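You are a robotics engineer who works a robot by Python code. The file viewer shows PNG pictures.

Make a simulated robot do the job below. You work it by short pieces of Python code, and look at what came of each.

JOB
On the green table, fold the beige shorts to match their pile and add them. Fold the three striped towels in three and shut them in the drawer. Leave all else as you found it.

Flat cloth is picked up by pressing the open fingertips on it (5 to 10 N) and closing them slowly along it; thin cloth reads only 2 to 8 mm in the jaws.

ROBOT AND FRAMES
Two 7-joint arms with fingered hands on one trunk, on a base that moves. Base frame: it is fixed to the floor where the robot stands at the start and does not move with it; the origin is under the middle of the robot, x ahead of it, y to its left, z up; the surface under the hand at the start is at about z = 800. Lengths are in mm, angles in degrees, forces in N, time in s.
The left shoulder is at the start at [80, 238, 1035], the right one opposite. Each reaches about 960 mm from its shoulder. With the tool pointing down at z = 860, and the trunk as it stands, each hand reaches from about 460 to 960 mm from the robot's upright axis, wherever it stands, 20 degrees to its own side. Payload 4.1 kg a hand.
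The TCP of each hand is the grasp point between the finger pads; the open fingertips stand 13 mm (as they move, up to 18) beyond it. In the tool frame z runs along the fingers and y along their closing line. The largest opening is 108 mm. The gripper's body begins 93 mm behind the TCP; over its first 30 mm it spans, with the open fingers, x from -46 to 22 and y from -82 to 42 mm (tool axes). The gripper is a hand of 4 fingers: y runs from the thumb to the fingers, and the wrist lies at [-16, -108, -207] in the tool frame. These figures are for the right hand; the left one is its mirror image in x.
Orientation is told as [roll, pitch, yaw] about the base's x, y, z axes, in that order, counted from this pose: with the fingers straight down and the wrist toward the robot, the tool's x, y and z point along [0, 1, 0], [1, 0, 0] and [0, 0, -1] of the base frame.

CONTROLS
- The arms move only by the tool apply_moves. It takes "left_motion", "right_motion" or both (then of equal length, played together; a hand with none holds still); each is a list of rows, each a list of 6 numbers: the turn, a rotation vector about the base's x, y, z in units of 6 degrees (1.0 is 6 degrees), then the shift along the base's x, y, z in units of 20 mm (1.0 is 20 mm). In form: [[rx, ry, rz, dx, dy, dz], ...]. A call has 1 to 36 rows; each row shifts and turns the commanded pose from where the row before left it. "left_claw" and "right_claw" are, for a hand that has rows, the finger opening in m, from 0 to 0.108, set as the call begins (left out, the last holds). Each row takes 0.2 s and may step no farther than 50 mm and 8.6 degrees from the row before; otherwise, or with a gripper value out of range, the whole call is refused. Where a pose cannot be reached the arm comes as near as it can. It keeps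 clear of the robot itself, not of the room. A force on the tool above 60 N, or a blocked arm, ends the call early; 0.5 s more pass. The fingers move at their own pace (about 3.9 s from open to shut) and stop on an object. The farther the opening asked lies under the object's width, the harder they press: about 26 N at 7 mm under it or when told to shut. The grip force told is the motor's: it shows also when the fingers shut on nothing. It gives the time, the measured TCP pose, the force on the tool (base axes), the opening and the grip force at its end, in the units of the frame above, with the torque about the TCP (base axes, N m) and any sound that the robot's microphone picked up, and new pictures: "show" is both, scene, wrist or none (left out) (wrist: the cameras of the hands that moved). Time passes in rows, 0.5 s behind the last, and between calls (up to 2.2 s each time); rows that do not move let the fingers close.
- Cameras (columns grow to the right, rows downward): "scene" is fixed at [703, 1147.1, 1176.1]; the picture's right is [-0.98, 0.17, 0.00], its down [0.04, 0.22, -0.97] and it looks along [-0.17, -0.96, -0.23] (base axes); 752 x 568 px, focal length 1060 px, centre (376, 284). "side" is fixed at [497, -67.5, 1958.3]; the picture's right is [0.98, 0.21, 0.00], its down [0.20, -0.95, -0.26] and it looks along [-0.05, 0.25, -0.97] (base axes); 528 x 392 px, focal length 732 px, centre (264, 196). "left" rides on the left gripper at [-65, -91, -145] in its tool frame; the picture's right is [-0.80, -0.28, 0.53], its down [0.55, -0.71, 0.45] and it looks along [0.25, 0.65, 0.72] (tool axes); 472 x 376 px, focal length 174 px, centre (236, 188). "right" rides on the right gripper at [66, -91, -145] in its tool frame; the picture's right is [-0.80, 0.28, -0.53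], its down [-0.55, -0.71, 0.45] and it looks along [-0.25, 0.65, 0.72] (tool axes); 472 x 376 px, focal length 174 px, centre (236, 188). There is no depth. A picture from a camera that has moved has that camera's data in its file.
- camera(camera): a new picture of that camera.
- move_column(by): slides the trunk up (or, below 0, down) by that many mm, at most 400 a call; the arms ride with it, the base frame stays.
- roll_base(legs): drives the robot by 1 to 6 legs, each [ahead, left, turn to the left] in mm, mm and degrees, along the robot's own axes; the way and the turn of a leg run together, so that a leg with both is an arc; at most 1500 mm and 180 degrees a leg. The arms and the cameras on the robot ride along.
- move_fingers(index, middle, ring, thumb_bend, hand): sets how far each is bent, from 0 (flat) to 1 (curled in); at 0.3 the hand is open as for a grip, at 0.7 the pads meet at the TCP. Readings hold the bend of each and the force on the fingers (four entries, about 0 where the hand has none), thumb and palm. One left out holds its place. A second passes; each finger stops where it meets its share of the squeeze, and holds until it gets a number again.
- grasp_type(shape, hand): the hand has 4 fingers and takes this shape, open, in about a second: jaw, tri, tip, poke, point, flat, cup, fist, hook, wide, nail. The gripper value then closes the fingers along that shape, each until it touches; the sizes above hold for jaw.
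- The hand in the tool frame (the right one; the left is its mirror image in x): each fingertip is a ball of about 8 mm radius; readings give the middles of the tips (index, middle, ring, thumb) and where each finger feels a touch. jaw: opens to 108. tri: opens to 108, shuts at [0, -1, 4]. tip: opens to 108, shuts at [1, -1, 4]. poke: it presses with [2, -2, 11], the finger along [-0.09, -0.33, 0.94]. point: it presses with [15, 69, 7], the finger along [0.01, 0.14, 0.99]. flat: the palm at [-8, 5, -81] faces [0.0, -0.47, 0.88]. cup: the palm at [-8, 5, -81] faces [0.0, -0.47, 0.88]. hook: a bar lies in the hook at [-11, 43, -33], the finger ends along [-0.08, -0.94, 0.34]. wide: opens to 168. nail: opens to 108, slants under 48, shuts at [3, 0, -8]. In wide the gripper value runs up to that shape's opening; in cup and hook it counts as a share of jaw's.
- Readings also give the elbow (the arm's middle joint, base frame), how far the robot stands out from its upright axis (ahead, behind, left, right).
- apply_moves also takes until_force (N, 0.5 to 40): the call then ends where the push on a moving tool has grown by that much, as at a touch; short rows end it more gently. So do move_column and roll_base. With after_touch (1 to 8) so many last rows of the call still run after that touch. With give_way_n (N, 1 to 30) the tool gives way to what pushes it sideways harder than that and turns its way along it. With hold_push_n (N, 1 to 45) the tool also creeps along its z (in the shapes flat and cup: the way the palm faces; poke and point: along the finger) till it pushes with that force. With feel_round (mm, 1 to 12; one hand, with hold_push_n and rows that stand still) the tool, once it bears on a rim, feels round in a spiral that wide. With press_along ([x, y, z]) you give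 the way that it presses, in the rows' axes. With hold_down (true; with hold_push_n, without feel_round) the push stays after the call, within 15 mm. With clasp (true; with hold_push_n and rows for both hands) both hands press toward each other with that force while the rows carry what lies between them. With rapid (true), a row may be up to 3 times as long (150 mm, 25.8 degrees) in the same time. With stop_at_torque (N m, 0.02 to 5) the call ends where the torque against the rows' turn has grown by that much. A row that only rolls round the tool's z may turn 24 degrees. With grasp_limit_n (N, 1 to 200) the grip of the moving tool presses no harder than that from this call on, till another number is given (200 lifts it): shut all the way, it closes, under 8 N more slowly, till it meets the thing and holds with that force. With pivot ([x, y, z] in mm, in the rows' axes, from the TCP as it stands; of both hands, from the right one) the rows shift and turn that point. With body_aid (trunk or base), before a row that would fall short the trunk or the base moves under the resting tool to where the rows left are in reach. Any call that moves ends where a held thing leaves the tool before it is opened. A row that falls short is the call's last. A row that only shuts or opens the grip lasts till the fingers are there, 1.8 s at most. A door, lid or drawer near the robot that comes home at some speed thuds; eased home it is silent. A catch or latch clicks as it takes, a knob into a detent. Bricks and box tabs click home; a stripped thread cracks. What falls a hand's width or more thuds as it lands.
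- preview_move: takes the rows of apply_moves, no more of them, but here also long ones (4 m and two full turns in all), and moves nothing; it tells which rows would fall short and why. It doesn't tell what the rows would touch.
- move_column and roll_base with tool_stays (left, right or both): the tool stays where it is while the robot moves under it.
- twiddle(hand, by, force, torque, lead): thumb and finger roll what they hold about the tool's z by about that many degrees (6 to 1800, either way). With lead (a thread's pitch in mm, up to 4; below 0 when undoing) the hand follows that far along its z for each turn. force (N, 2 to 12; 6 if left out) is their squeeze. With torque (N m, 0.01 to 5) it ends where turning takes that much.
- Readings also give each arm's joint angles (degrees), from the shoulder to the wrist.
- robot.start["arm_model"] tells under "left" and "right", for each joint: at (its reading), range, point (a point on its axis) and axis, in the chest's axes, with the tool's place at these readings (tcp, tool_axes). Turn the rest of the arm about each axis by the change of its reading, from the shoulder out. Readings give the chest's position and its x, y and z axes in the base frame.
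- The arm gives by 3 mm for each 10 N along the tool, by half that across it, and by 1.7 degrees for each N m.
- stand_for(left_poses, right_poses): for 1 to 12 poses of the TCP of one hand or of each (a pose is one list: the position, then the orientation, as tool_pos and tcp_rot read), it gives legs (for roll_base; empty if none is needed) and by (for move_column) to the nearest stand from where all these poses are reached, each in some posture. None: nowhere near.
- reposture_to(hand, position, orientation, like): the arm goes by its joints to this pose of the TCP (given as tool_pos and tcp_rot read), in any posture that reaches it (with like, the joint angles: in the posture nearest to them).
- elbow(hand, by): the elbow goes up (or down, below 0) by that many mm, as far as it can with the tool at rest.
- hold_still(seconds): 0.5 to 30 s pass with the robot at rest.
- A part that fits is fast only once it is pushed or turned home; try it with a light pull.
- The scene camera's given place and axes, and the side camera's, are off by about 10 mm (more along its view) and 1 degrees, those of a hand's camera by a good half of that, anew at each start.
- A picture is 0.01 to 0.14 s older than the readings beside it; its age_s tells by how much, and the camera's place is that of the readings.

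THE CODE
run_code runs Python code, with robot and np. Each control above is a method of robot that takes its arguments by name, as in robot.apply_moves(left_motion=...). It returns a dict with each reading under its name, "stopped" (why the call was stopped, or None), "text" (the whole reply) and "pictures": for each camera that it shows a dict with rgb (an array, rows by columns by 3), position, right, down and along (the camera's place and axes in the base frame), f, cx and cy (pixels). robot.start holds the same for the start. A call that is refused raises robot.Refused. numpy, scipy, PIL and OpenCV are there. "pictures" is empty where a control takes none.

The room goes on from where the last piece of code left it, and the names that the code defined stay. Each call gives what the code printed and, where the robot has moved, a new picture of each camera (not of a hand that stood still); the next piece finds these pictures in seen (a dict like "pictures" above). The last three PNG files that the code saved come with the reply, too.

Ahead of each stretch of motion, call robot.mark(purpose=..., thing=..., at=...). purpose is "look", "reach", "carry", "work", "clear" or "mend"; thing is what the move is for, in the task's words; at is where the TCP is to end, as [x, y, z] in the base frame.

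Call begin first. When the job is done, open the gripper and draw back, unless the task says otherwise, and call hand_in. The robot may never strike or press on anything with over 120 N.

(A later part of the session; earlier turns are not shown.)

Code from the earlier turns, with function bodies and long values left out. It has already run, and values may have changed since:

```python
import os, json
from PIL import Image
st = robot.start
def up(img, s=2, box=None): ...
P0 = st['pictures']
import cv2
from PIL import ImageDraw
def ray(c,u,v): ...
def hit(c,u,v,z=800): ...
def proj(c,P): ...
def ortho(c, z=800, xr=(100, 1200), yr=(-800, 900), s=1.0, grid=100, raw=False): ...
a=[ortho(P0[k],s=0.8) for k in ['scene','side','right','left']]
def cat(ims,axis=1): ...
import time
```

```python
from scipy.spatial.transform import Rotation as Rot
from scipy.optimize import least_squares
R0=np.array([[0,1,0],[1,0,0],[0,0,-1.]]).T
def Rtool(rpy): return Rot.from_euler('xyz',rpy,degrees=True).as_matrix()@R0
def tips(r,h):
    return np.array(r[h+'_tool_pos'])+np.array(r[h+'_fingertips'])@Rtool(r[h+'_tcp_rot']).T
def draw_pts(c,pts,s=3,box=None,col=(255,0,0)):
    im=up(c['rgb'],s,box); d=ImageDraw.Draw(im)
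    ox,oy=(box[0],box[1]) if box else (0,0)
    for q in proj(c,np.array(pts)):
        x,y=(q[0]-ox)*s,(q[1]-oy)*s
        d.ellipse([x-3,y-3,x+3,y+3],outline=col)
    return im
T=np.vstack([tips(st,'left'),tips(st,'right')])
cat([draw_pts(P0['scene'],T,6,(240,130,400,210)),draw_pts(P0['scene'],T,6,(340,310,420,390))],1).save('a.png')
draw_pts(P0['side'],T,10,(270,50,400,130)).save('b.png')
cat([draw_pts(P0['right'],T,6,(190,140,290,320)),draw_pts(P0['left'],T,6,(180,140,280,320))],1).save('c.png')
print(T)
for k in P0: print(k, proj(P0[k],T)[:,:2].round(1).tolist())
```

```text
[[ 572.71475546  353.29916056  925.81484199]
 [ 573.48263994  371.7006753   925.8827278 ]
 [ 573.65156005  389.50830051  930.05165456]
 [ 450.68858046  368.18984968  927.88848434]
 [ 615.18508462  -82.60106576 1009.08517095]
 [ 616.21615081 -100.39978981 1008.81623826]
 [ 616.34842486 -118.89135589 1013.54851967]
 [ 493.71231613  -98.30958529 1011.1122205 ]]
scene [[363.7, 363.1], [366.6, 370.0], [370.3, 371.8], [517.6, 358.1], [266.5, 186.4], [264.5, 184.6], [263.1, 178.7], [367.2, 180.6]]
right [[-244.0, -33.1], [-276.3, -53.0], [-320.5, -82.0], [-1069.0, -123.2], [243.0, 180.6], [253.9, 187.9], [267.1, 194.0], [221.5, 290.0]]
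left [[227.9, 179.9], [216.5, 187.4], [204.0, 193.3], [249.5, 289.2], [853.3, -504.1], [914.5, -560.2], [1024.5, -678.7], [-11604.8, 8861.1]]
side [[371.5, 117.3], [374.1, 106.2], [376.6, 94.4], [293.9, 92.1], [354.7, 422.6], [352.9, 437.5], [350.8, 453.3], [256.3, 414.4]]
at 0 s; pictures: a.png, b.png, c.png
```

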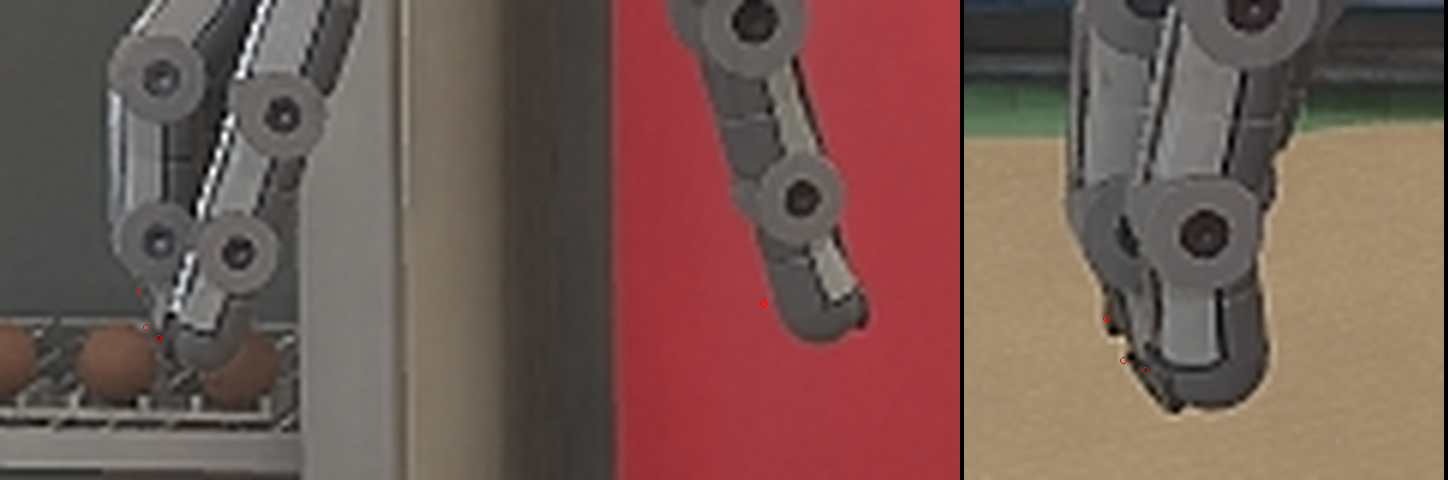

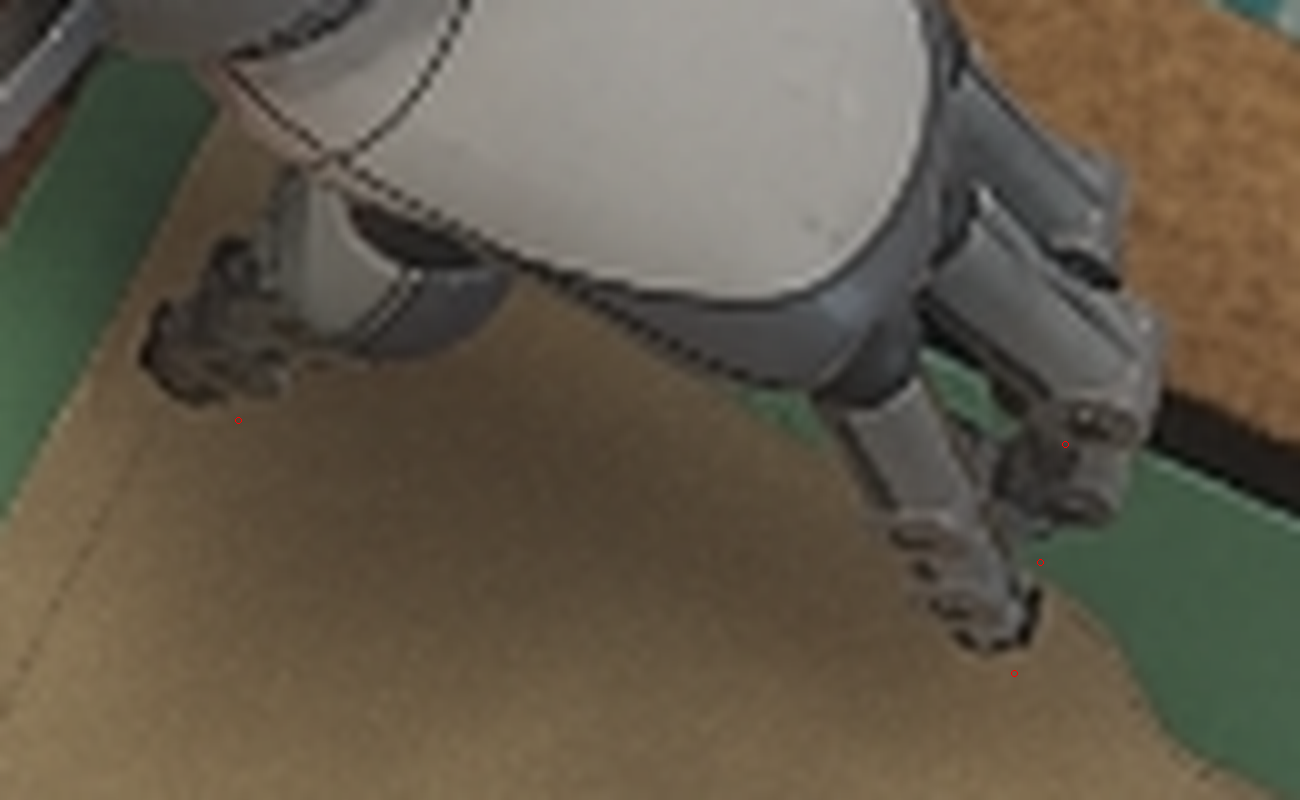

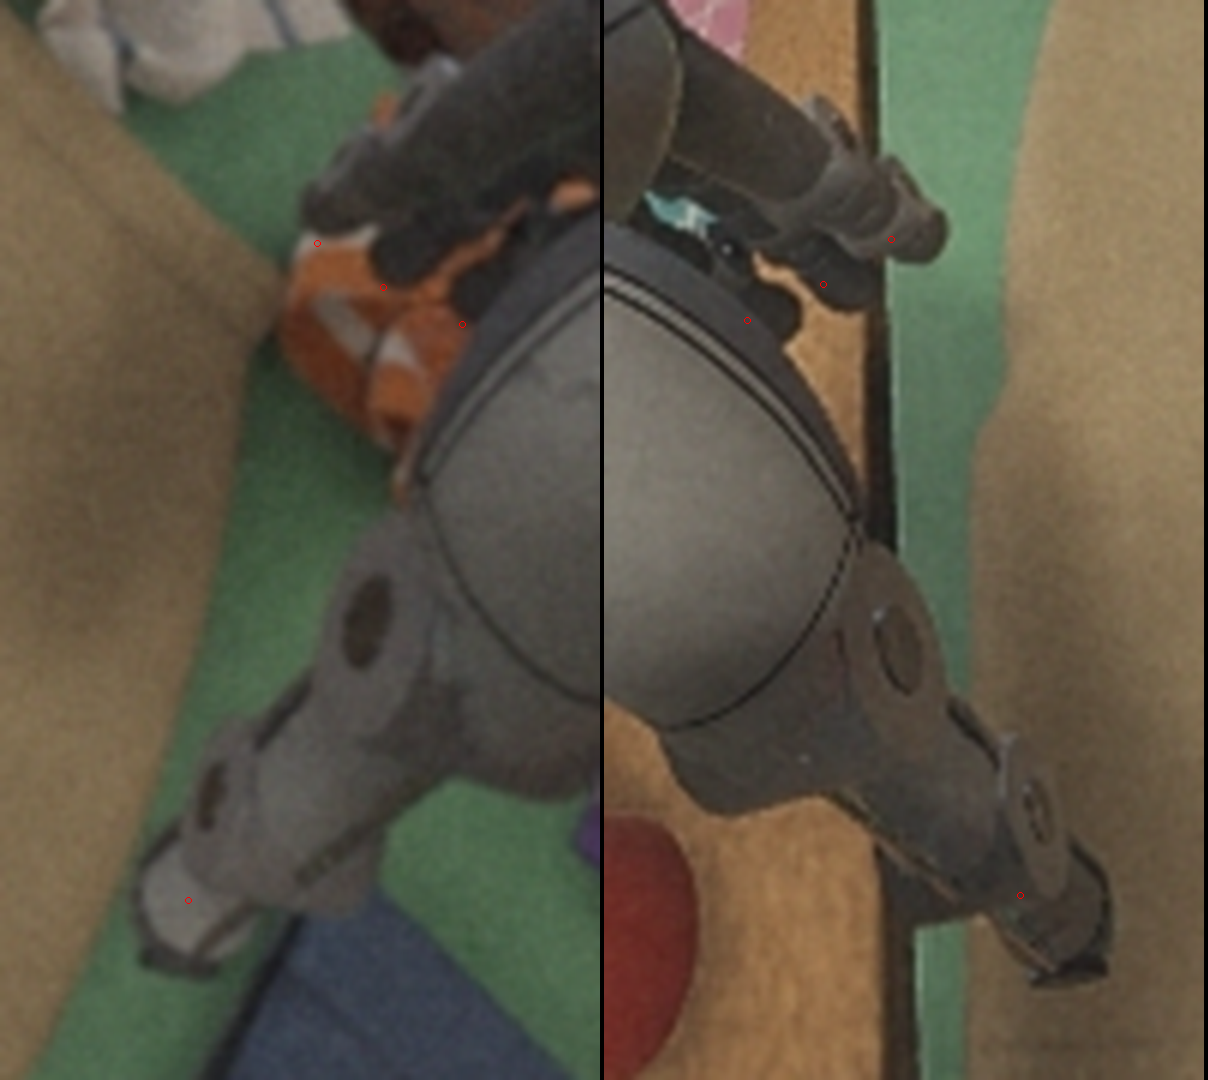

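```python
CAMS=['scene','side','left','right']
CORR={k:np.zeros(6) for k in CAMS}
def corr(c,k,x=None):
    x=CORR[k] if x is None else x
    A=np.array([c['right'],c['down'],c['along']],float).T
    U,_,Vt=np.linalg.svd(A); A=U@Vt
    A2=A@Rot.from_rotvec(np.radians(x[3:])).as_matrix()
    d=dict(c); d['position']=np.array(c['position'],float)+A@x[:3]
    d['right'],d['down'],d['along']=A2[:,0],A2[:,1],A2[:,2]
    return d
OBS=[]  # (cam name, cam dict, point name or xyz, u, v, sigma)
def ob(k,c,p,u,v,s=0.7): OBS.append((k,{kk:vv for kk,vv in c.items() if kk!='rgb'},p,u,v,s))
for n,(u,v) in dict(crotch=(934,829),junc=(1372,1045),wl2=(1522,708)).items(): ob('side',P0['side'],n,u/3,v/3)
for n,(u,v) in dict(crotch=(738,815),junc=(268,794),wl=(28,932),wl2=(112,936),TFR=(257,533)).items(): ob('scene',P0['scene'],n,u/2,v/2,1.0)
for n,(u,v) in dict(crotch=(165,607),junc=(525,428),wl=(402,241),TFL=(463,127),TFR=(1065,775)).items(): ob('right',P0['right'],n,u/3,v/3)
for n,(u,v) in dict(crotch=(1327,408),junc=(1070,166),wl=(796,290),TFL=(671,272),TNL=(703,1047),hl=(722,982)).items(): ob('left',P0['left'],n,u/3,v/3)
ob('scene',P0['scene'],T[4],274.2,185.8,1.2); ob('scene',P0['scene'],T[7],377,180.8,1.2); ob('scene',P0['scene'],T[2],382.3,370.3,1.5)
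ob('side',P0['side'],T[0],368.5,110,1.5); ob('side',P0['side'],T[3],290.5,85,2)
ob('right',P0['right'],T[4],245.8,174.2,1); ob('right',P0['right'],T[5],256.7,182.5,1); ob('right',P0['right'],T[7],224,286.7,2.5)
ob('left',P0['left'],T[0],232.2,178.8,1); ob('left',P0['left'],T[1],220.7,186.7,1); ob('left',P0['left'],T[3],253.5,290.8,2.5)
ZOFF=dict(crotch=3,junc=3,wl=3,wl2=3,hl=3,TFL=0,TFR=0,TNL=0)
ZT=800.; ZTs=8.
def bundle(verbose=True):
    global CORR,PTS,ZT_fit
    names=sorted({o[2] for o in OBS if isinstance(o[2],str)})
    x0=[np.zeros(24),[ZT]]
    for n in names:
        o=[o for o in OBS if isinstance(o[2],str) and o[2]==n][0]
        x0.append(hit(o[1],o[3],o[4],800+ZOFF.get(n,0)))
    x0=np.concatenate(x0)
    def f(x):
        r=[]
        for i,k in enumerate(CAMS):
            sp=np.array([7,7,14,.7,.7,.7])*(1 if i<2 else .55)
            r+=list(x[6*i:6*i+6]/sp)
        r.append((x[24]-ZT)/ZTs)
        P={n:x[25+3*i:28+3*i] for i,n in enumerate(names)}
        for n in names:
            if n in ZOFF: r.append((P[n][2]-x[24]-ZOFF[n])/1.0)
        for k,c,p,u,v,s in OBS:
            i=CAMS.index(k); q=proj(corr(c,k,x[6*i:6*i+6]),P[p] if isinstance(p,str) else p)
            r+= [(q[0]-u)/s,(q[1]-v)/s]
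        return np.array(r)
    s=least_squares(f,x0,loss='soft_l1',f_scale=2)
    x=s.x
    CORR={k:x[6*i:6*i+6] for i,k in enumerate(CAMS)}
    PTS={n:x[25+3*i:28+3*i] for i,n in enumerate(names)}; ZT_fit=x[24]
    if verbose:
        for k in CAMS: print(k,CORR[k].round(2))
        print('zt',x[24].round(1)); print({n:p.round(1).tolist() for n,p in PTS.items()})
        rr=f(x)[-2*len(OBS):].reshape(-1,2)
        print([(o[0],o[2] if isinstance(o[2],str) else 'tip',r.round(1).tolist()) for o,r in zip(OBS,rr) if np.abs(r).max()>1.5])
bundle()
d=PTS['TFL']-PTS['TNL']; print('left edge',np.degrees(np.arctan2(d[1],d[0])),np.linalg.norm(d))
d=PTS['TFL']-PTS['TFR']; print('far edge',np.degrees(np.arctan2(d[1],d[0]))-90,np.linalg.norm(d))
cs=corr(P0['side'],'side')
a=hit(cs,868/3,175/3,ZT_fit); b=hit(cs,294/3,1175/3,ZT_fit); d=a-b; print('front',a,b,np.degrees(np.arctan2(d[1],d[0]))-90)
```

```text
scene [-5.62 10.6  15.15  0.58 -0.25 -0.12]
side [-0.61  2.17  6.43 -0.3   0.24  0.81]
left [-4.17 -0.14  1.74 -0.35 -0.13  0.14]
right [-2.02  5.26  7.28 -0.5  -0.25 -0.28]
zt 803.0
{'TFL': [1090.1, 303.3, 803.1], 'TFR': [822.0, -685.9, 802.6], 'TNL': [420.4, 485.2, 803.0], 'crotch': [538.0, 110.5, 804.8], 'hl': [439.6, 465.2, 806.0], 'junc': [777.0, 44.0, 806.2], 'wl': [871.2, 220.7, 806.5], 'wl2': [833.5, 233.6, 806.7]}
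[]
left edge -15.192985814078316 693.9792433900536
far edge -15.162309868307787 1024.893100460104
front [434.88875044 470.69286593 802.98354861] [ 251.69489788 -125.15846559  802.98354861] -17.089989441096094
at 0 s; pictures: none, as the robot has not moved
```

```python
TH=-15.2; TO=np.array([420.4,485.2,0.])
RT=Rot.from_euler('z',TH,degrees=True).as_matrix()
def W(p): return np.asarray(p,float)@RT.T+TO      # table -> base frame
def Tb(p): return (np.asarray(p,float)-TO)@RT     # base -> table
def tortho(c,z=803,ur=(-100,750),vr=(-1100,100),s=1.0,grid=100,raw=False):
    us=ur[1]-(np.arange(int((ur[1]-ur[0])*s))+.5)/s; vs=vr[1]-(np.arange(int((vr[1]-vr[0])*s))+.5)/s
    U,V=np.meshgrid(us,vs,indexing='ij')
    q=proj(c,W(np.stack([U,V,np.full_like(U,z)],-1)))
    mu=q[...,0].astype(np.float32)-0.5; mv=q[...,1].astype(np.float32)-0.5
    mu[q[...,2]<=1]=-10
    out=cv2.remap(np.ascontiguousarray(c['rgb']),mu,mv,cv2.INTER_CUBIC,borderMode=cv2.BORDER_CONSTANT)
    if raw: return out
    im=Image.fromarray(out); d=ImageDraw.Draw(im,'RGBA')
    for x in np.arange(np.ceil(ur[0]/grid)*grid,ur[1]+1,grid):
        r=(ur[1]-x)*s; d.line([(0,r),(im.width,r)],fill=(255,255,255,60)); d.text((2,r+1),f'u{int(x)}',fill=(255,255,0))
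    for y in np.arange(np.ceil(vr[0]/grid)*grid,vr[1]+1,grid):
        cc=(vr[1]-y)*s; d.line([(cc,0),(cc,im.height)],fill=(255,255,255,60)); d.text((cc+2,12),f'v{int(y)}',fill=(255,255,0))
    return im
def C(k,pics=None): return corr((pics or seen)[k],k)
cat([tortho(C('side',P0),vr=(-750,250),ur=(-150,600),s=.8),tortho(C('left',P0),vr=(-750,250),ur=(-150,750),s=.8)],1).save('a.png')
cat([tortho(C('right',P0),s=.8),tortho(C('scene',P0),s=.8)],0).save('b.png')
print({n:Tb(p).round(0).tolist() for n,p in PTS.items()})
print('robot',Tb([0,0,0]))
AM=st['arm_model']
def fk(h,q,full=False):
    m=AM[h]; R=np.eye(3); t=np.zeros(3); pts=[]; axs=[]
    for i in range(7):
        p=R@np.array(m['point'][i])+t; a=R@np.array(m['axis'][i]); a/=np.linalg.norm(a)
        pts.append(p); axs.append(a)
        Ri=Rot.from_rotvec(a*np.radians(q[i]-m['at'][i])).as_matrix()
        R=Ri@R; t=Ri@(t-p)+p
    tcp=R@np.array(m['tcp'])+t; Rt=R@np.array(m['tool_axes']).T
    return (tcp,Rt,np.array(pts),np.array(axs)) if full else (tcp,Rt)
for h in ['left','right']:
    print(h, fk(h,[0,0,0,0,0,0,0],True)[2].round(0).tolist(), fk(h,[0]*7)[0].round(0))
```

```text
{'TFL': [694.0, 0.0, 803.0], 'TFR': [695.0, -1025.0, 803.0], 'TNL': [-0.0, -0.0, 803.0], 'crotch': [212.0, -331.0, 805.0], 'hl': [24.0, -14.0, 806.0], 'junc': [460.0, -332.0, 806.0], 'wl': [504.0, -137.0, 806.0], 'wl2': [465.0, -134.0, 807.0]}
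robot [-278.4787448  -578.45033382    0.        ]
left [[66.0, 165.0, 1.0], [66.0, 238.0, 1.0], [67.0, 238.0, -114.0], [99.0, 239.0, -382.0], [68.0, 239.0, -488.0], [69.0, 304.0, -712.0], [69.0, 304.0, -767.0]] [  32.  288. -943.]
right [[66.0, -167.0, 0.0], [66.0, -240.0, 0.0], [67.0, -240.0, -115.0], [99.0, -240.0, -382.0], [68.0, -240.0, -488.0], [69.0, -305.0, -713.0], [69.0, -305.0, -768.0]] [  32. -288. -943.]
at 0 s; pictures: a.png, b.png
```

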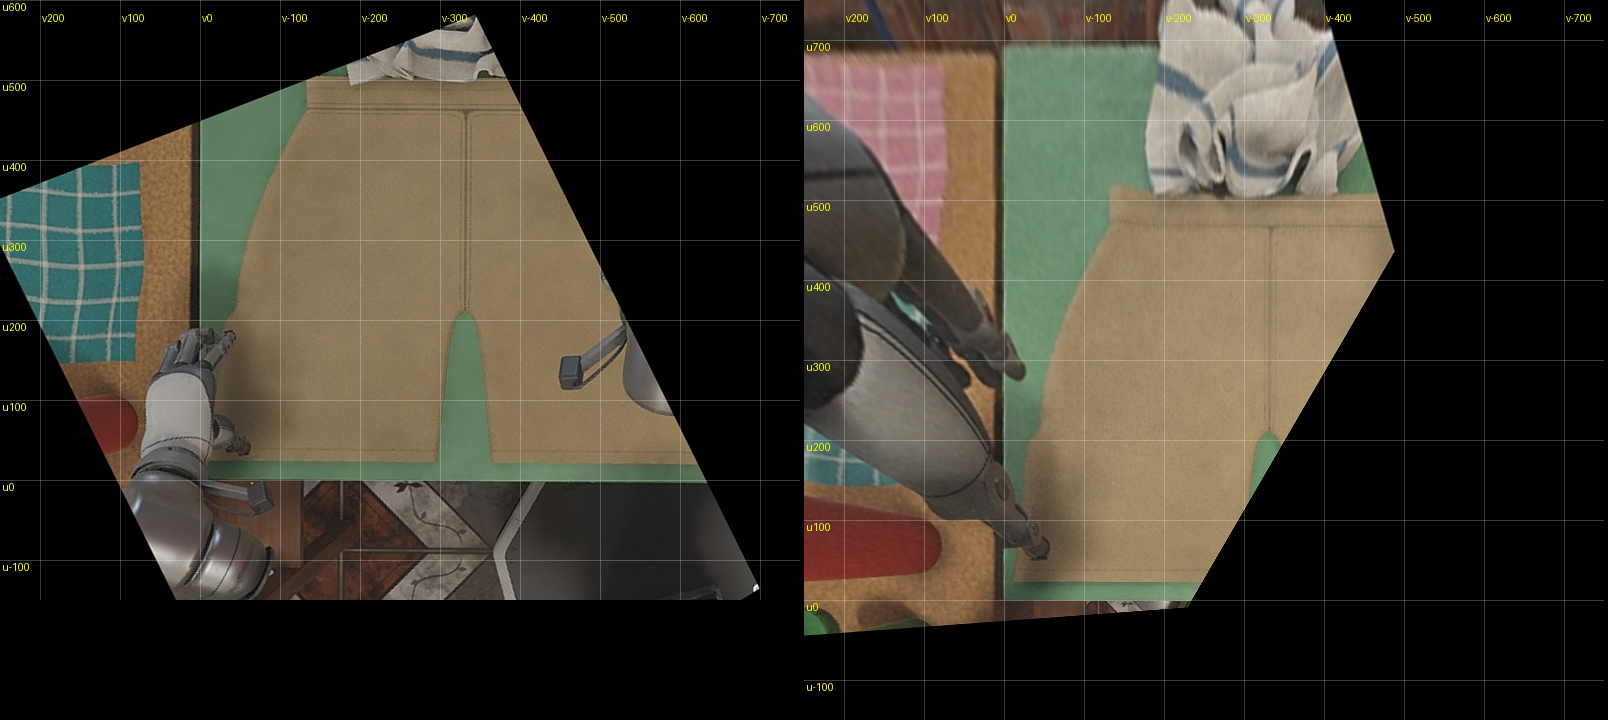

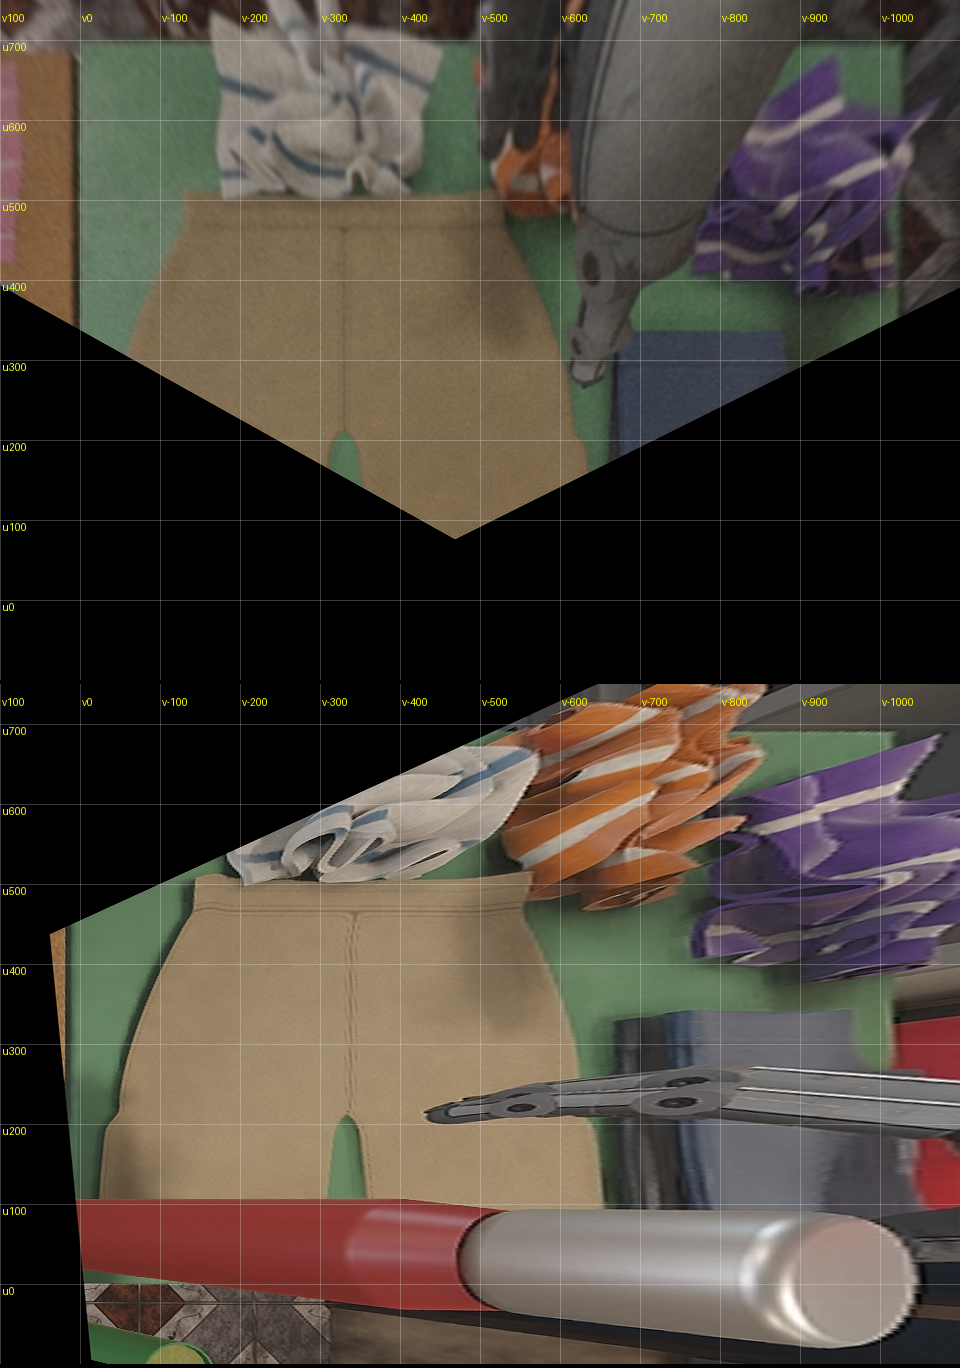

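```python
def rv2m(a,ang):
    K=np.array([[0,-a[2],a[1]],[a[2],0,-a[0]],[-a[1],a[0],0]]); return np.eye(3)+np.sin(ang)*K+(1-np.cos(ang))*K@K
_M={h:dict(p=np.array(AM[h]['point']),a=np.array(AM[h]['axis'])/np.linalg.norm(AM[h]['axis'],axis=1)[:,None],at=np.array(AM[h]['at']),rg=np.array(AM[h]['range']),tcp=np.array(AM[h]['tcp']),R=np.array(AM[h]['tool_axes']).T) for h in AM}
def fk(h,q):
    m=_M[h]; R=np.eye(3); t=np.zeros(3); pts=np.zeros((7,3)); axs=np.zeros((7,3))
    for i in range(7):
        p=R@m['p'][i]+t; a=R@m['a'][i]; pts[i]=p; axs[i]=a
        Ri=rv2m(a,np.radians(q[i]-m['at'][i])); R=Ri@R; t=Ri@(t-p)+p
    return R@m['tcp']+t,R@m['R'],pts,axs
def rerr(Ra,Rb):
    E=Ra@Rb.T; v=.5*np.array([E[2,1]-E[1,2],E[0,2]-E[2,0],E[1,0]-E[0,1]]); s=np.linalg.norm(v); c=(np.trace(E)-1)/2
    return v if s<1e-9 else v/s*np.arctan2(s,c)
def ik(h,p,R,q0,n=60,center=0.15):
    m=_M[h]; q=np.array(q0,float); mid=m['rg'].mean(1); hw=(m['rg'][:,1]-m['rg'][:,0])/2
    for it in range(n):
        t,Rt,pts,axs=fk(h,q)
        e=np.r_[(p-t)/300,rerr(R,Rt)]
        J=np.vstack([np.cross(axs,t-pts).T/300,axs.T])
        Ji=J.T@np.linalg.inv(J@J.T+2e-3*np.eye(6))
        x=(q-mid)/hw
        dq=Ji@e+(np.eye(7)-Ji@J)@(-center*x**5*(it<n-12))
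        dq*=min(1,0.4/(np.abs(dq).max()+1e-9))
        q=np.clip(q+np.degrees(dq),m['rg'][:,0]+2,m['rg'][:,1]-2)
    t,Rt,pts,axs=fk(h,q)
    return q,np.linalg.norm(p-t)+np.degrees(np.linalg.norm(rerr(R,Rt)))*3,pts
S=dict(st)
def base_tab(r=None):
    r=r or S; x,y,hd=r['robot x, y, heading']; t=Tb([x,y,0]); return np.array([t[0],t[1],hd-TH,r['chest position'][2]])
def to_chest(b,p,R):
    Rb=Rot.from_euler('z',b[2],degrees=True).as_matrix()
    return Rb.T@(np.array(p,float)-[b[0],b[1],b[3]])-[3,2,0], Rb.T@R
def from_chest(b,P):
    Rb=Rot.from_euler('z',b[2],degrees=True).as_matrix()
    return (np.array(P)+[3,2,0])@Rb.T+[b[0],b[1],b[3]]
def chain(b,h,poses,q0=None):
    q=np.array(q0 if q0 is not None else S[h+'_joint angles']); out=[]
    for p,rpy in poses:
        pc,Rc=to_chest(b,p,Rtool(rpy)); q,e,pts=ik(h,pc,Rc,q)
        out.append((q.copy(),e,from_chest(b,pts),np.array(p,float)))
    return out
def segd(a,b,c,d):
    t=np.linspace(0,1,9)[:,None]; A=a+(b-a)*t; B=c+(d-c)*t
    return np.linalg.norm(A[:,None]-B[None],axis=2).min()
def armsep(o1,o2):
    s1=[(o1[2][1],o1[2][3]),(o1[2][3],o1[2][5]),(o1[2][5],o1[3])]; s2=[(o2[2][1],o2[2][3]),(o2[2][3],o2[2][5]),(o2[2][5],o2[3])]
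    return min(segd(*a,*b) for a in s1 for b in s2)
print(base_tab())
def test(b,Lp,Rp):
    L=chain(b,'left',Lp); R=chain(b,'right',Rp)
    print(b,'errL',[round(o[1]) for o in L],'errR',[round(o[1]) for o in R],'elb',[int(o[0][3]) for o in L],[int(o[0][3]) for o in R],'sep',[round(armsep(a,c)) for a,c in zip(L,R)])
    return L,R
near=[(70,-45,818),(70,-190,1030),(70,-331,1060),(70,-480,1000),(70,-610,830)]
far=[(465,-160,818),(465,-245,930),(465,-331,950),(465,-420,915),(465,-495,830)]
for b in [(-278,-578,15,1032),(-278,-500,20,1032),(-290,-450,25,1080),(-300,-450,35,1080),(-300,-400,20,1100),(-330,-400,30,1100)]:
    for yl,yr in [(-45,45),(0,0)]:
        test(b,[(p,(0,0,yl)) for p in near],[(p,(0,0,yr)) for p in far])
```

```text
[-277.20857216 -580.07411382   15.1        1032.3       ]
(-278, -578, 15, 1032) errL [0, 0, 15, 102, 43] errR [268, 22, 0, 0, 0] elb [121, 133, 142, 142, 142] [4, 25, 49, 65, 74] sep [388, 365, 343, 322, 276]
(-278, -578, 15, 1032) errL [0, 23, 44, 173, 571] errR [140, 0, 0, 0, 0] elb [136, 142, 142, 142, 142] [4, 7, 45, 65, 77] sep [369, 284, 284, 285, 301]
(-278, -500, 20, 1032) errL [0, 0, 17, 28, 0] errR [0, 0, 0, 0, 0] elb [132, 139, 142, 142, 133] [37, 56, 68, 79, 85] sep [406, 371, 349, 263, 200]
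(-278, -500, 20, 1032) errL [33, 88, 75, 26, 0] errR [0, 0, 0, 0, 0] elb [142, 142, 142, 142, 130] [27, 52, 68, 82, 91] sep [373, 313, 295, 232, 115]
(-290, -450, 25, 1080) errL [0, 6, 11, 0, 0] errR [0, 0, 0, 0, 24] elb [132, 142, 142, 137, 120] [53, 69, 78, 85, 87] sep [406, 371, 332, 228, 161]
(-290, -450, 25, 1080) errL [17, 104, 55, 0, 0] errR [0, 0, 0, 0, 0] elb [142, 142, 142, 137, 117] [49, 68, 80, 90, 95] sep [373, 314, 298, 180, 90]
(-300, -450, 35, 1080) errL [0, 0, 0, 0, 0] errR [0, 0, 0, 0, 31] elb [124, 133, 134, 130, 114] [64, 77, 85, 90, 90] sep [406, 371, 302, 196, 133]
(-300, -450, 35, 1080) errL [0, 17, 0, 0, 0] errR [0, 0, 0, 0, 0] elb [135, 142, 139, 130, 111] [61, 77, 88, 97, 100] sep [373, 314, 283, 148, 71]
(-300, -400, 20, 1100) errL [0, 56, 28, 0, 0] errR [0, 0, 0, 26, 64] elb [138, 142, 142, 134, 113] [52, 67, 75, 80, 80] sep [406, 371, 315, 216, 156]
(-300, -400, 20, 1100) errL [59, 142, 50, 0, 0] errR [0, 0, 0, 0, 0] elb [142, 142, 142, 132, 108] [50, 68, 79, 88, 91] sep [373, 312, 285, 157, 103]
(-330, -400, 30, 1100) errL [0, 0, 0, 0, 0] errR [0, 0, 8, 39, 80] elb [127, 135, 132, 124, 104] [57, 70, 77, 81, 79] sep [406, 371, 294, 196, 137]
(-330, -400, 30, 1100) errL [0, 15, 0, 0, 4] errR [0, 0, 0, 0, 0] elb [136, 142, 136, 122, 99] [57, 73, 82, 89, 91] sep [373, 314, 262, 135, 94]
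at 0 s; pictures: none, as the robot has not moved
```

```python
def trunk_clear(b,o):
    # distance of forearm/hand axis from trunk axis segment
    a=np.array([b[0],b[1],b[3]-220]); c=np.array([b[0],b[1],b[3]+250])
    return min(segd(o[2][3],o[2][5],a,c),segd(o[2][5],o[3],a,c))
def score(b,Lp,Rp,qL=None,qR=None):
    L=chain(b,'left',Lp,qL); R=chain(b,'right',Rp,qR)
    err=max(o[1] for o in L+R)
    mg=min(np.min(np.minimum(o[0]-_M[h]['rg'][:,0],_M[h]['rg'][:,1]-o[0])-np.array([0,0,0,0,0,0,0])) for h,X in(('left',L),('right',R)) for o in X)
    el=min(o[0][3] for o in L+R)
    sep=min(armsep(a,c) for a,c in zip(L,R)); tc=min(trunk_clear(b,o) for o in L+R)
    return err,mg,el,sep,tc,L,R
import itertools
res=[]; t0=time.time()
rng=np.random.default_rng(0)
while time.time()-t0<45:
    b=(rng.uniform(-420,-275),rng.uniform(-600,-380),rng.uniform(10,45),rng.uniform(1030,1250))
    yl=rng.uniform(-80,-20); yr=rng.uniform(20,80)
    e,mg,el,sep,tc,L,R=score(b,[(p,(0,0,yl)) for p in near[::2]],[(p,(0,0,yr)) for p in far[::2]])
    res.append((min(mg/10,(el-15)/20,(sep-130)/70,(tc-220)/60)-e/5,np.round(b),round(yl),round(yr),round(e),round(mg),round(el),round(sep),round(tc)))
res.sort(key=lambda r:-r[0]); print(len(res))
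for r in res[:12]: print(r)
```

```text
682
(np.float64(1.5818909376384889), array([-300., -513.,   40., 1194.]), -68, 25, 0, 16, 53, 243, 332)
(np.float64(1.442039723441805), array([-275., -544.,   38., 1115.]), -76, 37, 0, 17, 54, 231, 337)
(np.float64(1.2855853789667708), array([-282., -572.,   37., 1035.]), -68, 38, 0, 17, 48, 220, 333)
(np.float64(1.2761621468199336), array([-301., -471.,   27., 1086.]), -76, 21, 0, 13, 49, 219, 359)
(np.float64(1.254345845749594), array([-279., -584.,   37., 1135.]), -72, 42, 0, 17, 40, 269, 341)
(np.float64(1.149020823083093), array([-322., -475.,   32., 1227.]), -70, 29, 0, 13, 38, 273, 348)
(np.float64(1.1291442087473413), array([-288., -511.,   39., 1227.]), -66, 22, 0, 11, 50, 263, 317)
(np.float64(1.123360551059104), array([-344., -444.,   28., 1066.]), -75, 22, 0, 22, 46, 209, 390)
(np.float64(1.09255083125857), array([-343., -415.,   27., 1135.]), -65, 29, 0, 12, 47, 206, 371)
(np.float64(1.0474998780491445), array([-344., -507.,   42., 1235.]), -48, 36, 0, 10, 39, 256, 323)
(np.float64(0.9968859262080585), array([-283., -572.,   40., 1043.]), -57, 46, 0, 13, 52, 200, 315)
(np.float64(0.9632437774829334), array([-321., -519.,   42., 1212.]), -29, 26, 0, 10, 46, 221, 292)
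at 0 s; pictures: none, as the robot has not moved
```

```python
from scipy.interpolate import PchipInterpolator, CubicSpline
from scipy.spatial.transform import Slerp
LOG=[]
def upd(r):
    global S
    for k,v in r.items():
        if k not in('pictures',): S[k]=v
    LOG.append(r); return r
def cur(h):
    return Tb(S[h+'_tool_pos']), RT.T@Rtool(S[h+'_tcp_rot'])
def rpy_of(R): return Rot.from_matrix(R@R0.T).as_euler('xyz',degrees=True)
def asR(o): 
    o=np.asarray(o,float); return o if o.shape==(3,3) else Rtool(o)
def sample(starts,wps,vmax=42,wmax=7.5,smooth=True,ease=True,nmin=1):
    # starts: {h:(p,R)}, wps: {h:[(p,o),...]} equal counts; table frame
    K=len(next(iter(wps.values()))); tr={}
    seg=np.zeros(K)
    for h in wps:
        P=[starts[h][0]]; Rs=[starts[h][1]]
        for p,o in wps[h]:
            P.append(np.array(P[-1] if p is None else p,float)); Rs.append(Rs[-1] if o is None else asR(o))
        P=np.array(P); tr[h]=(P,Rs)
        for i in range(K):
            seg[i]=max(seg[i],np.linalg.norm(P[i+1]-P[i])/vmax,np.degrees(np.linalg.norm(rerr(Rs[i+1],Rs[i])))/wmax,1e-3)
    tk=np.r_[0,np.cumsum(seg)]
    fs={}
    for h,(P,Rs) in tr.items():
        fp=PchipInterpolator(tk,P) if smooth and K>1 else (lambda t,P=P: np.stack([np.interp(t,tk,P[:,j]) for j in range(3)],-1))
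        fs[h]=(fp,Slerp(tk,Rot.from_matrix(np.array(Rs))))
    n=max(int(np.ceil(tk[-1])),nmin)
    while True:
        if ease and n>=4:
            w=np.ones(n); w[0]=w[-1]=0.45
            if n>=8: w[0]=w[-1]=0.35; w[1]=w[-2]=0.75
        else: w=np.ones(n)
        t=np.clip(np.r_[0,np.cumsum(w)]/w.sum()*tk[-1],0,tk[-1]); out={}; ok=True
        for h,(fp,fr) in fs.items():
            P=fp(t); Rr=fr(t); dP=np.diff(P,axis=0); dR=(Rr[1:]*Rr[:-1].inv()).as_rotvec(degrees=True)
            if np.linalg.norm(dP,axis=1).max()>min(vmax*1.12,49.5) or np.linalg.norm(dR,axis=1).max()>min(wmax*1.1,8.5): ok=False
            out[h]=np.hstack([dR@RT.T/6,dP@RT.T/20])
        if ok: return out
        n+=1
def plan(left=None,right=None,**kw):
    wps={h:w for h,w in(('left',left),('right',right)) if w}
    return sample({h:cur(h) for h in wps},wps,**kw)
def prev(rows):
    r=robot.preview_move(**{h+'_motion':np.round(v,4).tolist() for h,v in rows.items()}); return r['text']
def brief(r=None):
    r=r or S
    s=f"t={S['clock']} stop={r.get('stopped')}"
    for h in('left','right'):
        p,R=cur(h); s+=f"\n {h}: p={p.round(1).tolist()} rpy={rpy_of(R).round(1).tolist()} F={(np.array(S[h+'_wrist_force'])@RT).round(1).tolist()} w={S[h+'_grip_width']} gf={S[h+'_finger_force']} ff={S[h+'_finger forces']} elb={Tb(S[h+'_elbow']).round(0).tolist()} q={np.round(S[h+'_joint angles']).astype(int).tolist()}"
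    s+=f"\n base={base_tab().round(1).tolist()}"
    known=set(st.keys())
    extra=[l for l in r['text'].split('\n') if l.split(':')[0] not in known]
    print(s+('\n '+'\n '.join(extra) if extra else ''))
def run(rows,lc=None,rc=None,pad=0,quiet=False,**kw):
    n=len(next(iter(rows.values())))
    rows={h:np.vstack([v,np.zeros((pad,6))]) for h,v in rows.items()}; n+=pad
    for i in range(0,n,36):
        a={h+'_motion':np.round(v[i:i+36],4).tolist() for h,v in rows.items()}
        if i==0:
            if lc is not None: a['left_claw']=lc/1000
            if rc is not None: a['right_claw']=rc/1000
        r=upd(robot.apply_moves(**a,**kw))
        if r['stopped']: break
    if not quiet: brief(r)
    return r
def mark(purpose,thing,p): robot.mark(purpose=purpose,thing=thing,at=np.round(W(p),0).tolist())
cr=C('right',P0)
print('fridge foot',Tb(hit(cr,1115/3,790/3,0)).round(),Tb(hit(cr,1120/3,1100/3,0)).round())
rows=plan(right=[((170,-800,1020),(0,0,12)),((30,-990,990),(0,0,15))]); print(len(rows['right'])); print(prev(rows))
```

```text
fridge foot [ 2097. -2616.     0.] [  965. -2555.     0.]
14
right hand would fall short: row 12, 13, 14 (row 12: joint 2 at its end (1 is at the shoulder); short by 44.0 mm and 1.0 degrees; another posture of the arm reaches the last pose; with body_aid the robot looks for a place from which the rows are in reach)
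right fingertips at the last pose, as now bent (base frame): [[250.0, -470.0, 987.0], [251.0, -489.0, 987.0], [251.0, -507.0, 991.0], [128.0, -486.0, 989.0]]
at 0 s; pictures: scene, side
```

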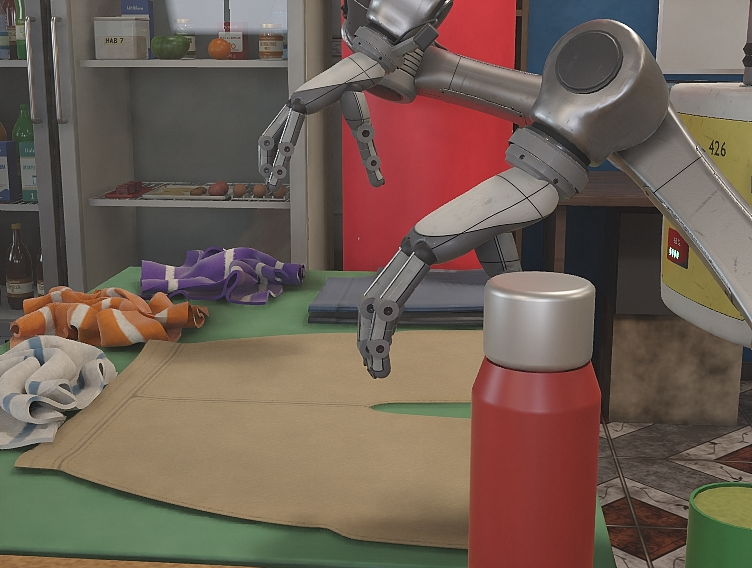

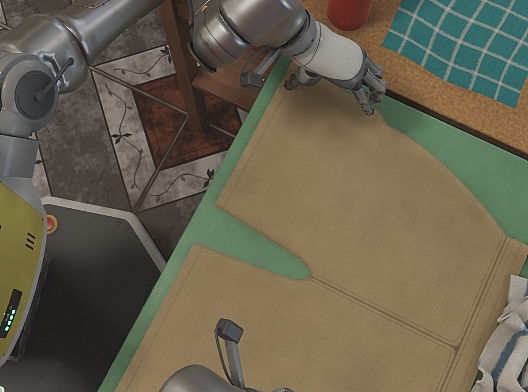

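```python
for p,o in [((60,-970,950),(0,0,0)),((50,-980,950),(0,0,-15)),((40,-990,930),(0,0,-20)),((70,-990,980),(0,0,5)),((30,-980,960),(0,0,-30)),((60,-990,940),(0,-10,10))]:
    rows=plan(right=[(p,o)]); print(p,o,len(rows['right']),prev(rows).split('\n')[0])
```

```text
(60, -970, 950) (0, 0, 0) 13 right hand would fall short: row 9, 10, 11 (row 9: joint 2, 4 at its end (1 is at the shoulder); short by 30.0 mm and 1.0 degrees; another posture of the arm reaches the last pose; with body_aid the robot looks for a place from which the rows are in reach)
(50, -980, 950) (0, 0, -15) 13 right hand would fall short: row 8, 9, 10, 11, 12, 13 (row 8: joint 2, 4 at its end (1 is at the shoulder); short by 8.0 mm and 0.0 degrees; another posture of the arm reaches the last pose; with body_aid the robot looks for a place from which the rows are in reach)
(40, -990, 930) (0, 0, -20) 14 right hand would fall short: row 8, 10, 11, 12, 13 (row 8: joint 4, 6 at its end (1 is at the shoulder); short by 18.0 mm and 1.0 degrees; another posture of the arm reaches the last pose; with body_aid the robot looks for a place from which the rows are in reach)
(70, -990, 980) (0, 0, 5) 13 right hand would fall short: row 11, 12, 13 (row 11: joint 2 at its end (1 is at the shoulder); short by 29.0 mm and 1.0 degrees; another posture of the arm reaches the last pose; with body_aid the robot looks for a place from which the rows are in reach)
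(30, -980, 960) (0, 0, -30) 13 right hand would fall short: row 8, 10, 11, 12 (row 8: joint 4, 6 at its end (1 is at the shoulder); short by 36.0 mm and 3.0 degrees; the last pose is in reach with the trunk moved by -50.0 mm; with body_aid the robot looks for a place from which the rows are in reach)
(60, -990, 940) (0, -10, 10) 13 right hand would fall short: row 8, 9, 10, 11, 12, 13 (row 8: joint 2, 4 at its end (1 is at the shoulder); short by 36.0 mm and 1.0 degrees; another posture of the arm reaches the last pose; with body_aid the robot looks for a place from which the rows are in reach)
at 0 s; pictures: scene, side
```

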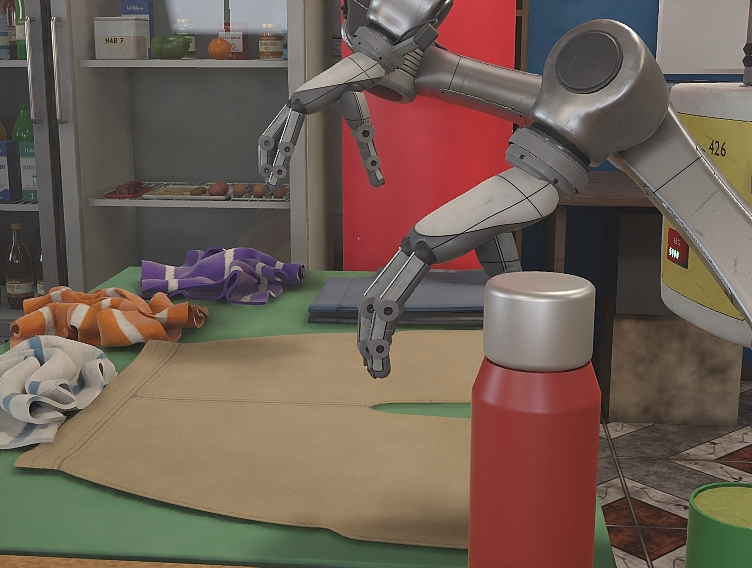

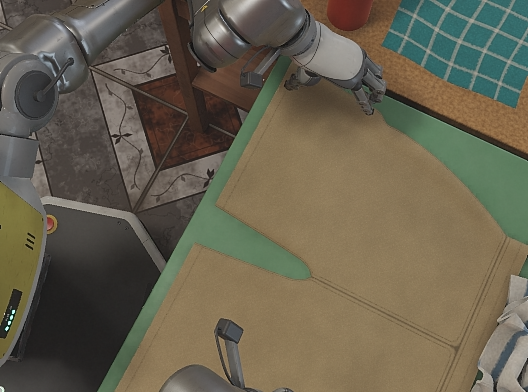

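```python
for p,o in [((70,-1020,960),(0,0,-10)),((90,-1010,960),(0,0,-10)),((110,-1000,970),(0,0,-10))]:
    rows=plan(right=[((250,-800,1000),(0,0,5)),(p,o)]); t=prev(rows).split('\n')[0]; print(p,t)
    if 'short' not in t:
        mark('look','the pile of shorts',p); r=run(rows); break
```

```text
(70, -1020, 960) right hand would fall short: row 14, 15, 16 (row 14: joint 2 at its end (1 is at the shoulder); short by 33.0 mm and 2.0 degrees; another posture of the arm reaches the last pose; with body_aid the robot looks for a place from which the rows are in reach)
(90, -1010, 960) right hand would fall short: row 13, 14, 15 (row 13: joint 2 at its end (1 is at the shoulder); short by 10.0 mm and 1.0 degrees; another posture of the arm reaches the last pose; with body_aid the robot looks for a place from which the rows are in reach)
(110, -1000, 970) right hand would fall short: row 13, 14 (row 13: joint 2 at its end (1 is at the shoulder); short by 19.0 mm and 1.0 degrees; another posture of the arm reaches the last pose; with body_aid the robot looks for a place from which the rows are in reach)
at 0 s; pictures: scene, side
```

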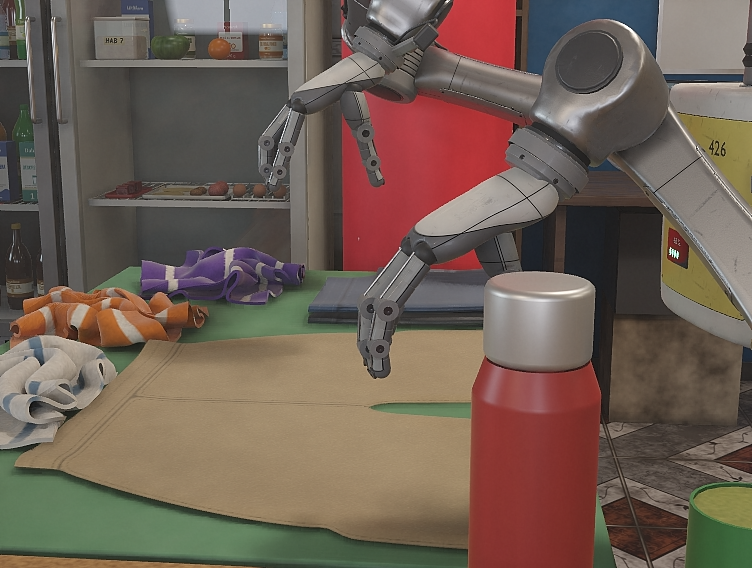

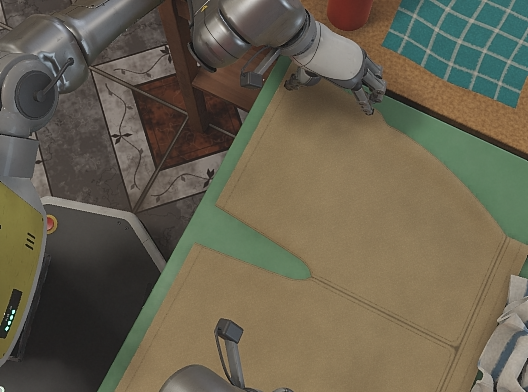

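```python
CT={}
for h in('left','right'):
    c=C(h,P0); R=Rtool(st[h+'_tcp_rot'])
    CT[h]=dict(position=R.T@(c['position']-np.array(st[h+'_tool_pos'])),right=R.T@c['right'],down=R.T@c['down'],along=R.T@c['along'])
def cam_at(h,p,o):
    R=RT@asR(o); d={k:R@v for k,v in CT[h].items()}; d['position']=d['position']+W(p); d.update(f=174.1,cx=236,cy=188); return d
HM={'right':np.array([(472,150),(325,120),(293,128),(238,168),(250,215),(210,290),(215,305),(290,275),(335,230),(420,305),(472,345)],np.float32),
    'left':np.array([(0,178),(25,183),(160,130),(192,136),(240,175),(232,225),(268,288),(262,307),(190,277),(150,238),(55,340),(30,376),(0,376)],np.float32)}
def vis(h,p,o,pts):
    q=proj(cam_at(h,p,o),W(np.array(pts,float)))
    return min(min(u,472-u,v,376-v,-cv2.pointPolygonTest(HM[h],(float(u),float(v)),True)) if z>0 else -99 for u,v,z in q)
pile=[(u,v,825) for u in(40,190,340) for v in(-660,-820,-970)]
c=[]
for u in range(40,300,30):
  for v in range(-1040,-700,40):
    for z in(940,980,1020,1060):
      for yaw in(-70,-50,-30,-10,10):
        if vis('right',(u,v,z),(0,0,yaw),pile)>3:
            cp=Tb(cam_at('right',(u,v,z),(0,0,yaw))['position'])
            c.append((np.linalg.norm(np.array([u,v,z])-cur('right')[0])+1.5*max(cp[0],0)+2*abs(yaw-15),(u,v,z),yaw,cp.round()))
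c.sort(key=lambda a:a[0]); print(len(c))
for s_,p,yaw,cp in c[:60]:
    rows=plan(right=[((max(p[0],260),-760,1010),(0,0,(yaw+15)/2)),(p,(0,0,yaw))]); t=prev(rows).split('\n')[0]
    if 'short' not in t:
        print(p,yaw,cp,t); mark('look','the pile of shorts',p); r=run(rows); break
```

```text
10
(100, -920, 1060) 10 [  -0. -874. 1196.] every row is in reach
t=1.4 stop=stopped in row 5 (right hand): the arm was blocked (forearm on something outside); the commanded pose is now the measured one
 left: p=[120.4, -94.2, 929.4] rpy=[-0.3, 0.1, 15.3] F=[-0.6, -1.1, 0.5] w=107.6 gf=0.1 ff=[0.0, 0.0, 0.1, 0.0, 0.0, 0.0] elb=[-200.0, 28.0, 904.0] q=[28, 62, 3, 141, 64, -108, 51]
 right: p=[275.9, -611.8, 1010.2] rpy=[-0.2, -0.1, 15.1] F=[-0.0, 0.9, -0.2] w=108.0 gf=0.0 ff=[0.0, 0.0, 0.1, 0.0, 0.0, 0.0] elb=[186.0, -982.0, 1140.0] q=[86, 70, -48, 119, -102, 95, -114]
 base=[-277.2, -580.0, 15.1, 1032.4]
 right joints allow a turn about the tool's z of: [320.0, -40.0]
 the right forearm leant on something, up to 52 N
 stops so far: 1
 stopped in row 5 (right hand): the arm was blocked (forearm on something outside); the commanded pose is now the measured one
at 1 s; pictures: scene, right, side
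```

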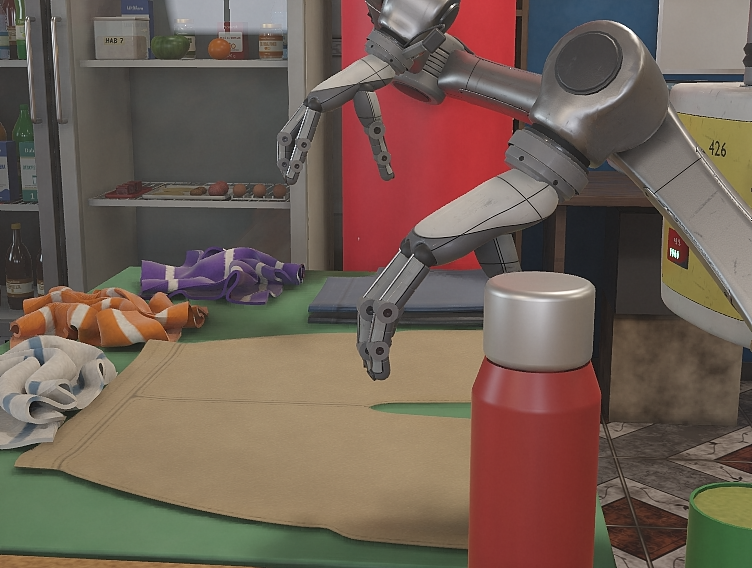

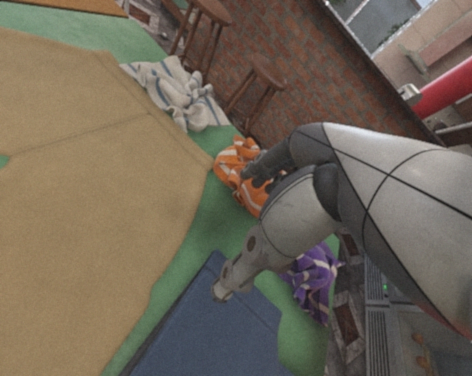

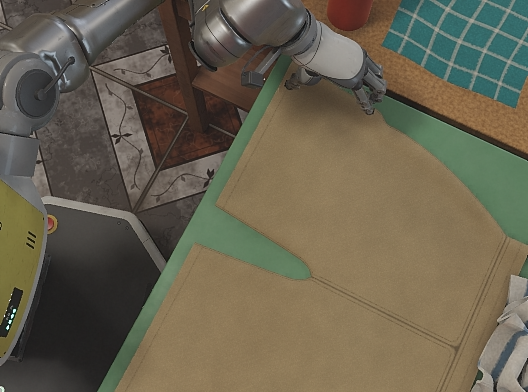

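```python
print(r['text'][-900:])
P1=dict(seen)
a=P0['scene']['rgb'].astype(int); b=P1['scene']['rgb'].astype(int)
df=np.clip(np.abs(a-b).sum(2)*3,0,255).astype(np.uint8)
cat([up(P1['scene']['rgb'],2.2,(280,0,640,340)),up(np.dstack([df]*3),2.2,(280,0,640,340))]).save('a.png')
cat([up(P1['right']['rgb'],4,(110,200,400,376))]).save('b.png')
tortho(C('right',P1),z=825,ur=(0,750),vr=(-1150,-400),s=1.1).save('c.png')
sc=C('scene',P1)
for vv in(-1040,-1100,-1500):
    out=[]
    for (u,v) in[(342,100),(342,268),(520,10),(520,120)]:
        d=RT.T@ray(sc,u,v); p=Tb(sc['position']); out.append((p+d*(vv-p[1])/d[1]).round().tolist())
    print(vv,out)
```

```text
-0.2]
right_wrist_torque: [-0.36, 0.04, -0.16]
right_grip_width: 108.0
right_finger_force: 0.0
right_shape: jaw
right_bend: [0.3, 0.3, 0.3, 0.3]
right_finger forces: [0.0, 0.0, 0.1, 0.0, 0.0, 0.0]
right_fingertips: [[8.5, 60.8, 4.1], [-9.3, 61.8, 4.4], [-27.8, 61.9, -0.3], [-7.0, -60.7, 2.1]]
right_joint angles: [85.7, 70.2, -48.3, 118.7, -101.5, 94.6, -114.0]
right_elbow: [342.0, -511.0, 1140.0]
right joints allow a turn about the tool's z of: [320.0, -40.0]
the right forearm leant on something, up to 52 N
trunk travel left (down, up): [-539.0, 401.0]
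robot x, y, heading: [0.8, -1.8, -0.1]
stands out: [610.0, 290.0, 650.0, 580.0]
chest position: [4.5, 2.9, 1032.4]
chest axes: [[1.0, 0.0002, -0.0044], [-0.0002, 1.0, -0.0029], [0.0044, 0.0029, 1.0]]
stops so far: 1
stopped in row 5 (right hand): the arm was blocked (forearm on something outside); the commanded pose is now the measured one
-1040 [[328.0, -1040.0, 1083.0], [330.0, -1040.0, 803.0], [44.0, -1040.0, 1225.0], [39.0, -1040.0, 1053.0]]
-1100 [[336.0, -1100.0, 1080.0], [337.0, -1100.0, 791.0], [42.0, -1100.0, 1227.0], [36.0, -1100.0, 1049.0]]
-1500 [[387.0, -1500.0, 1062.0], [389.0, -1500.0, 708.0], [28.0, -1500.0, 1241.0], [21.0, -1500.0, 1024.0]]
at 1 s; pictures: a.png, b.png, c.png
```

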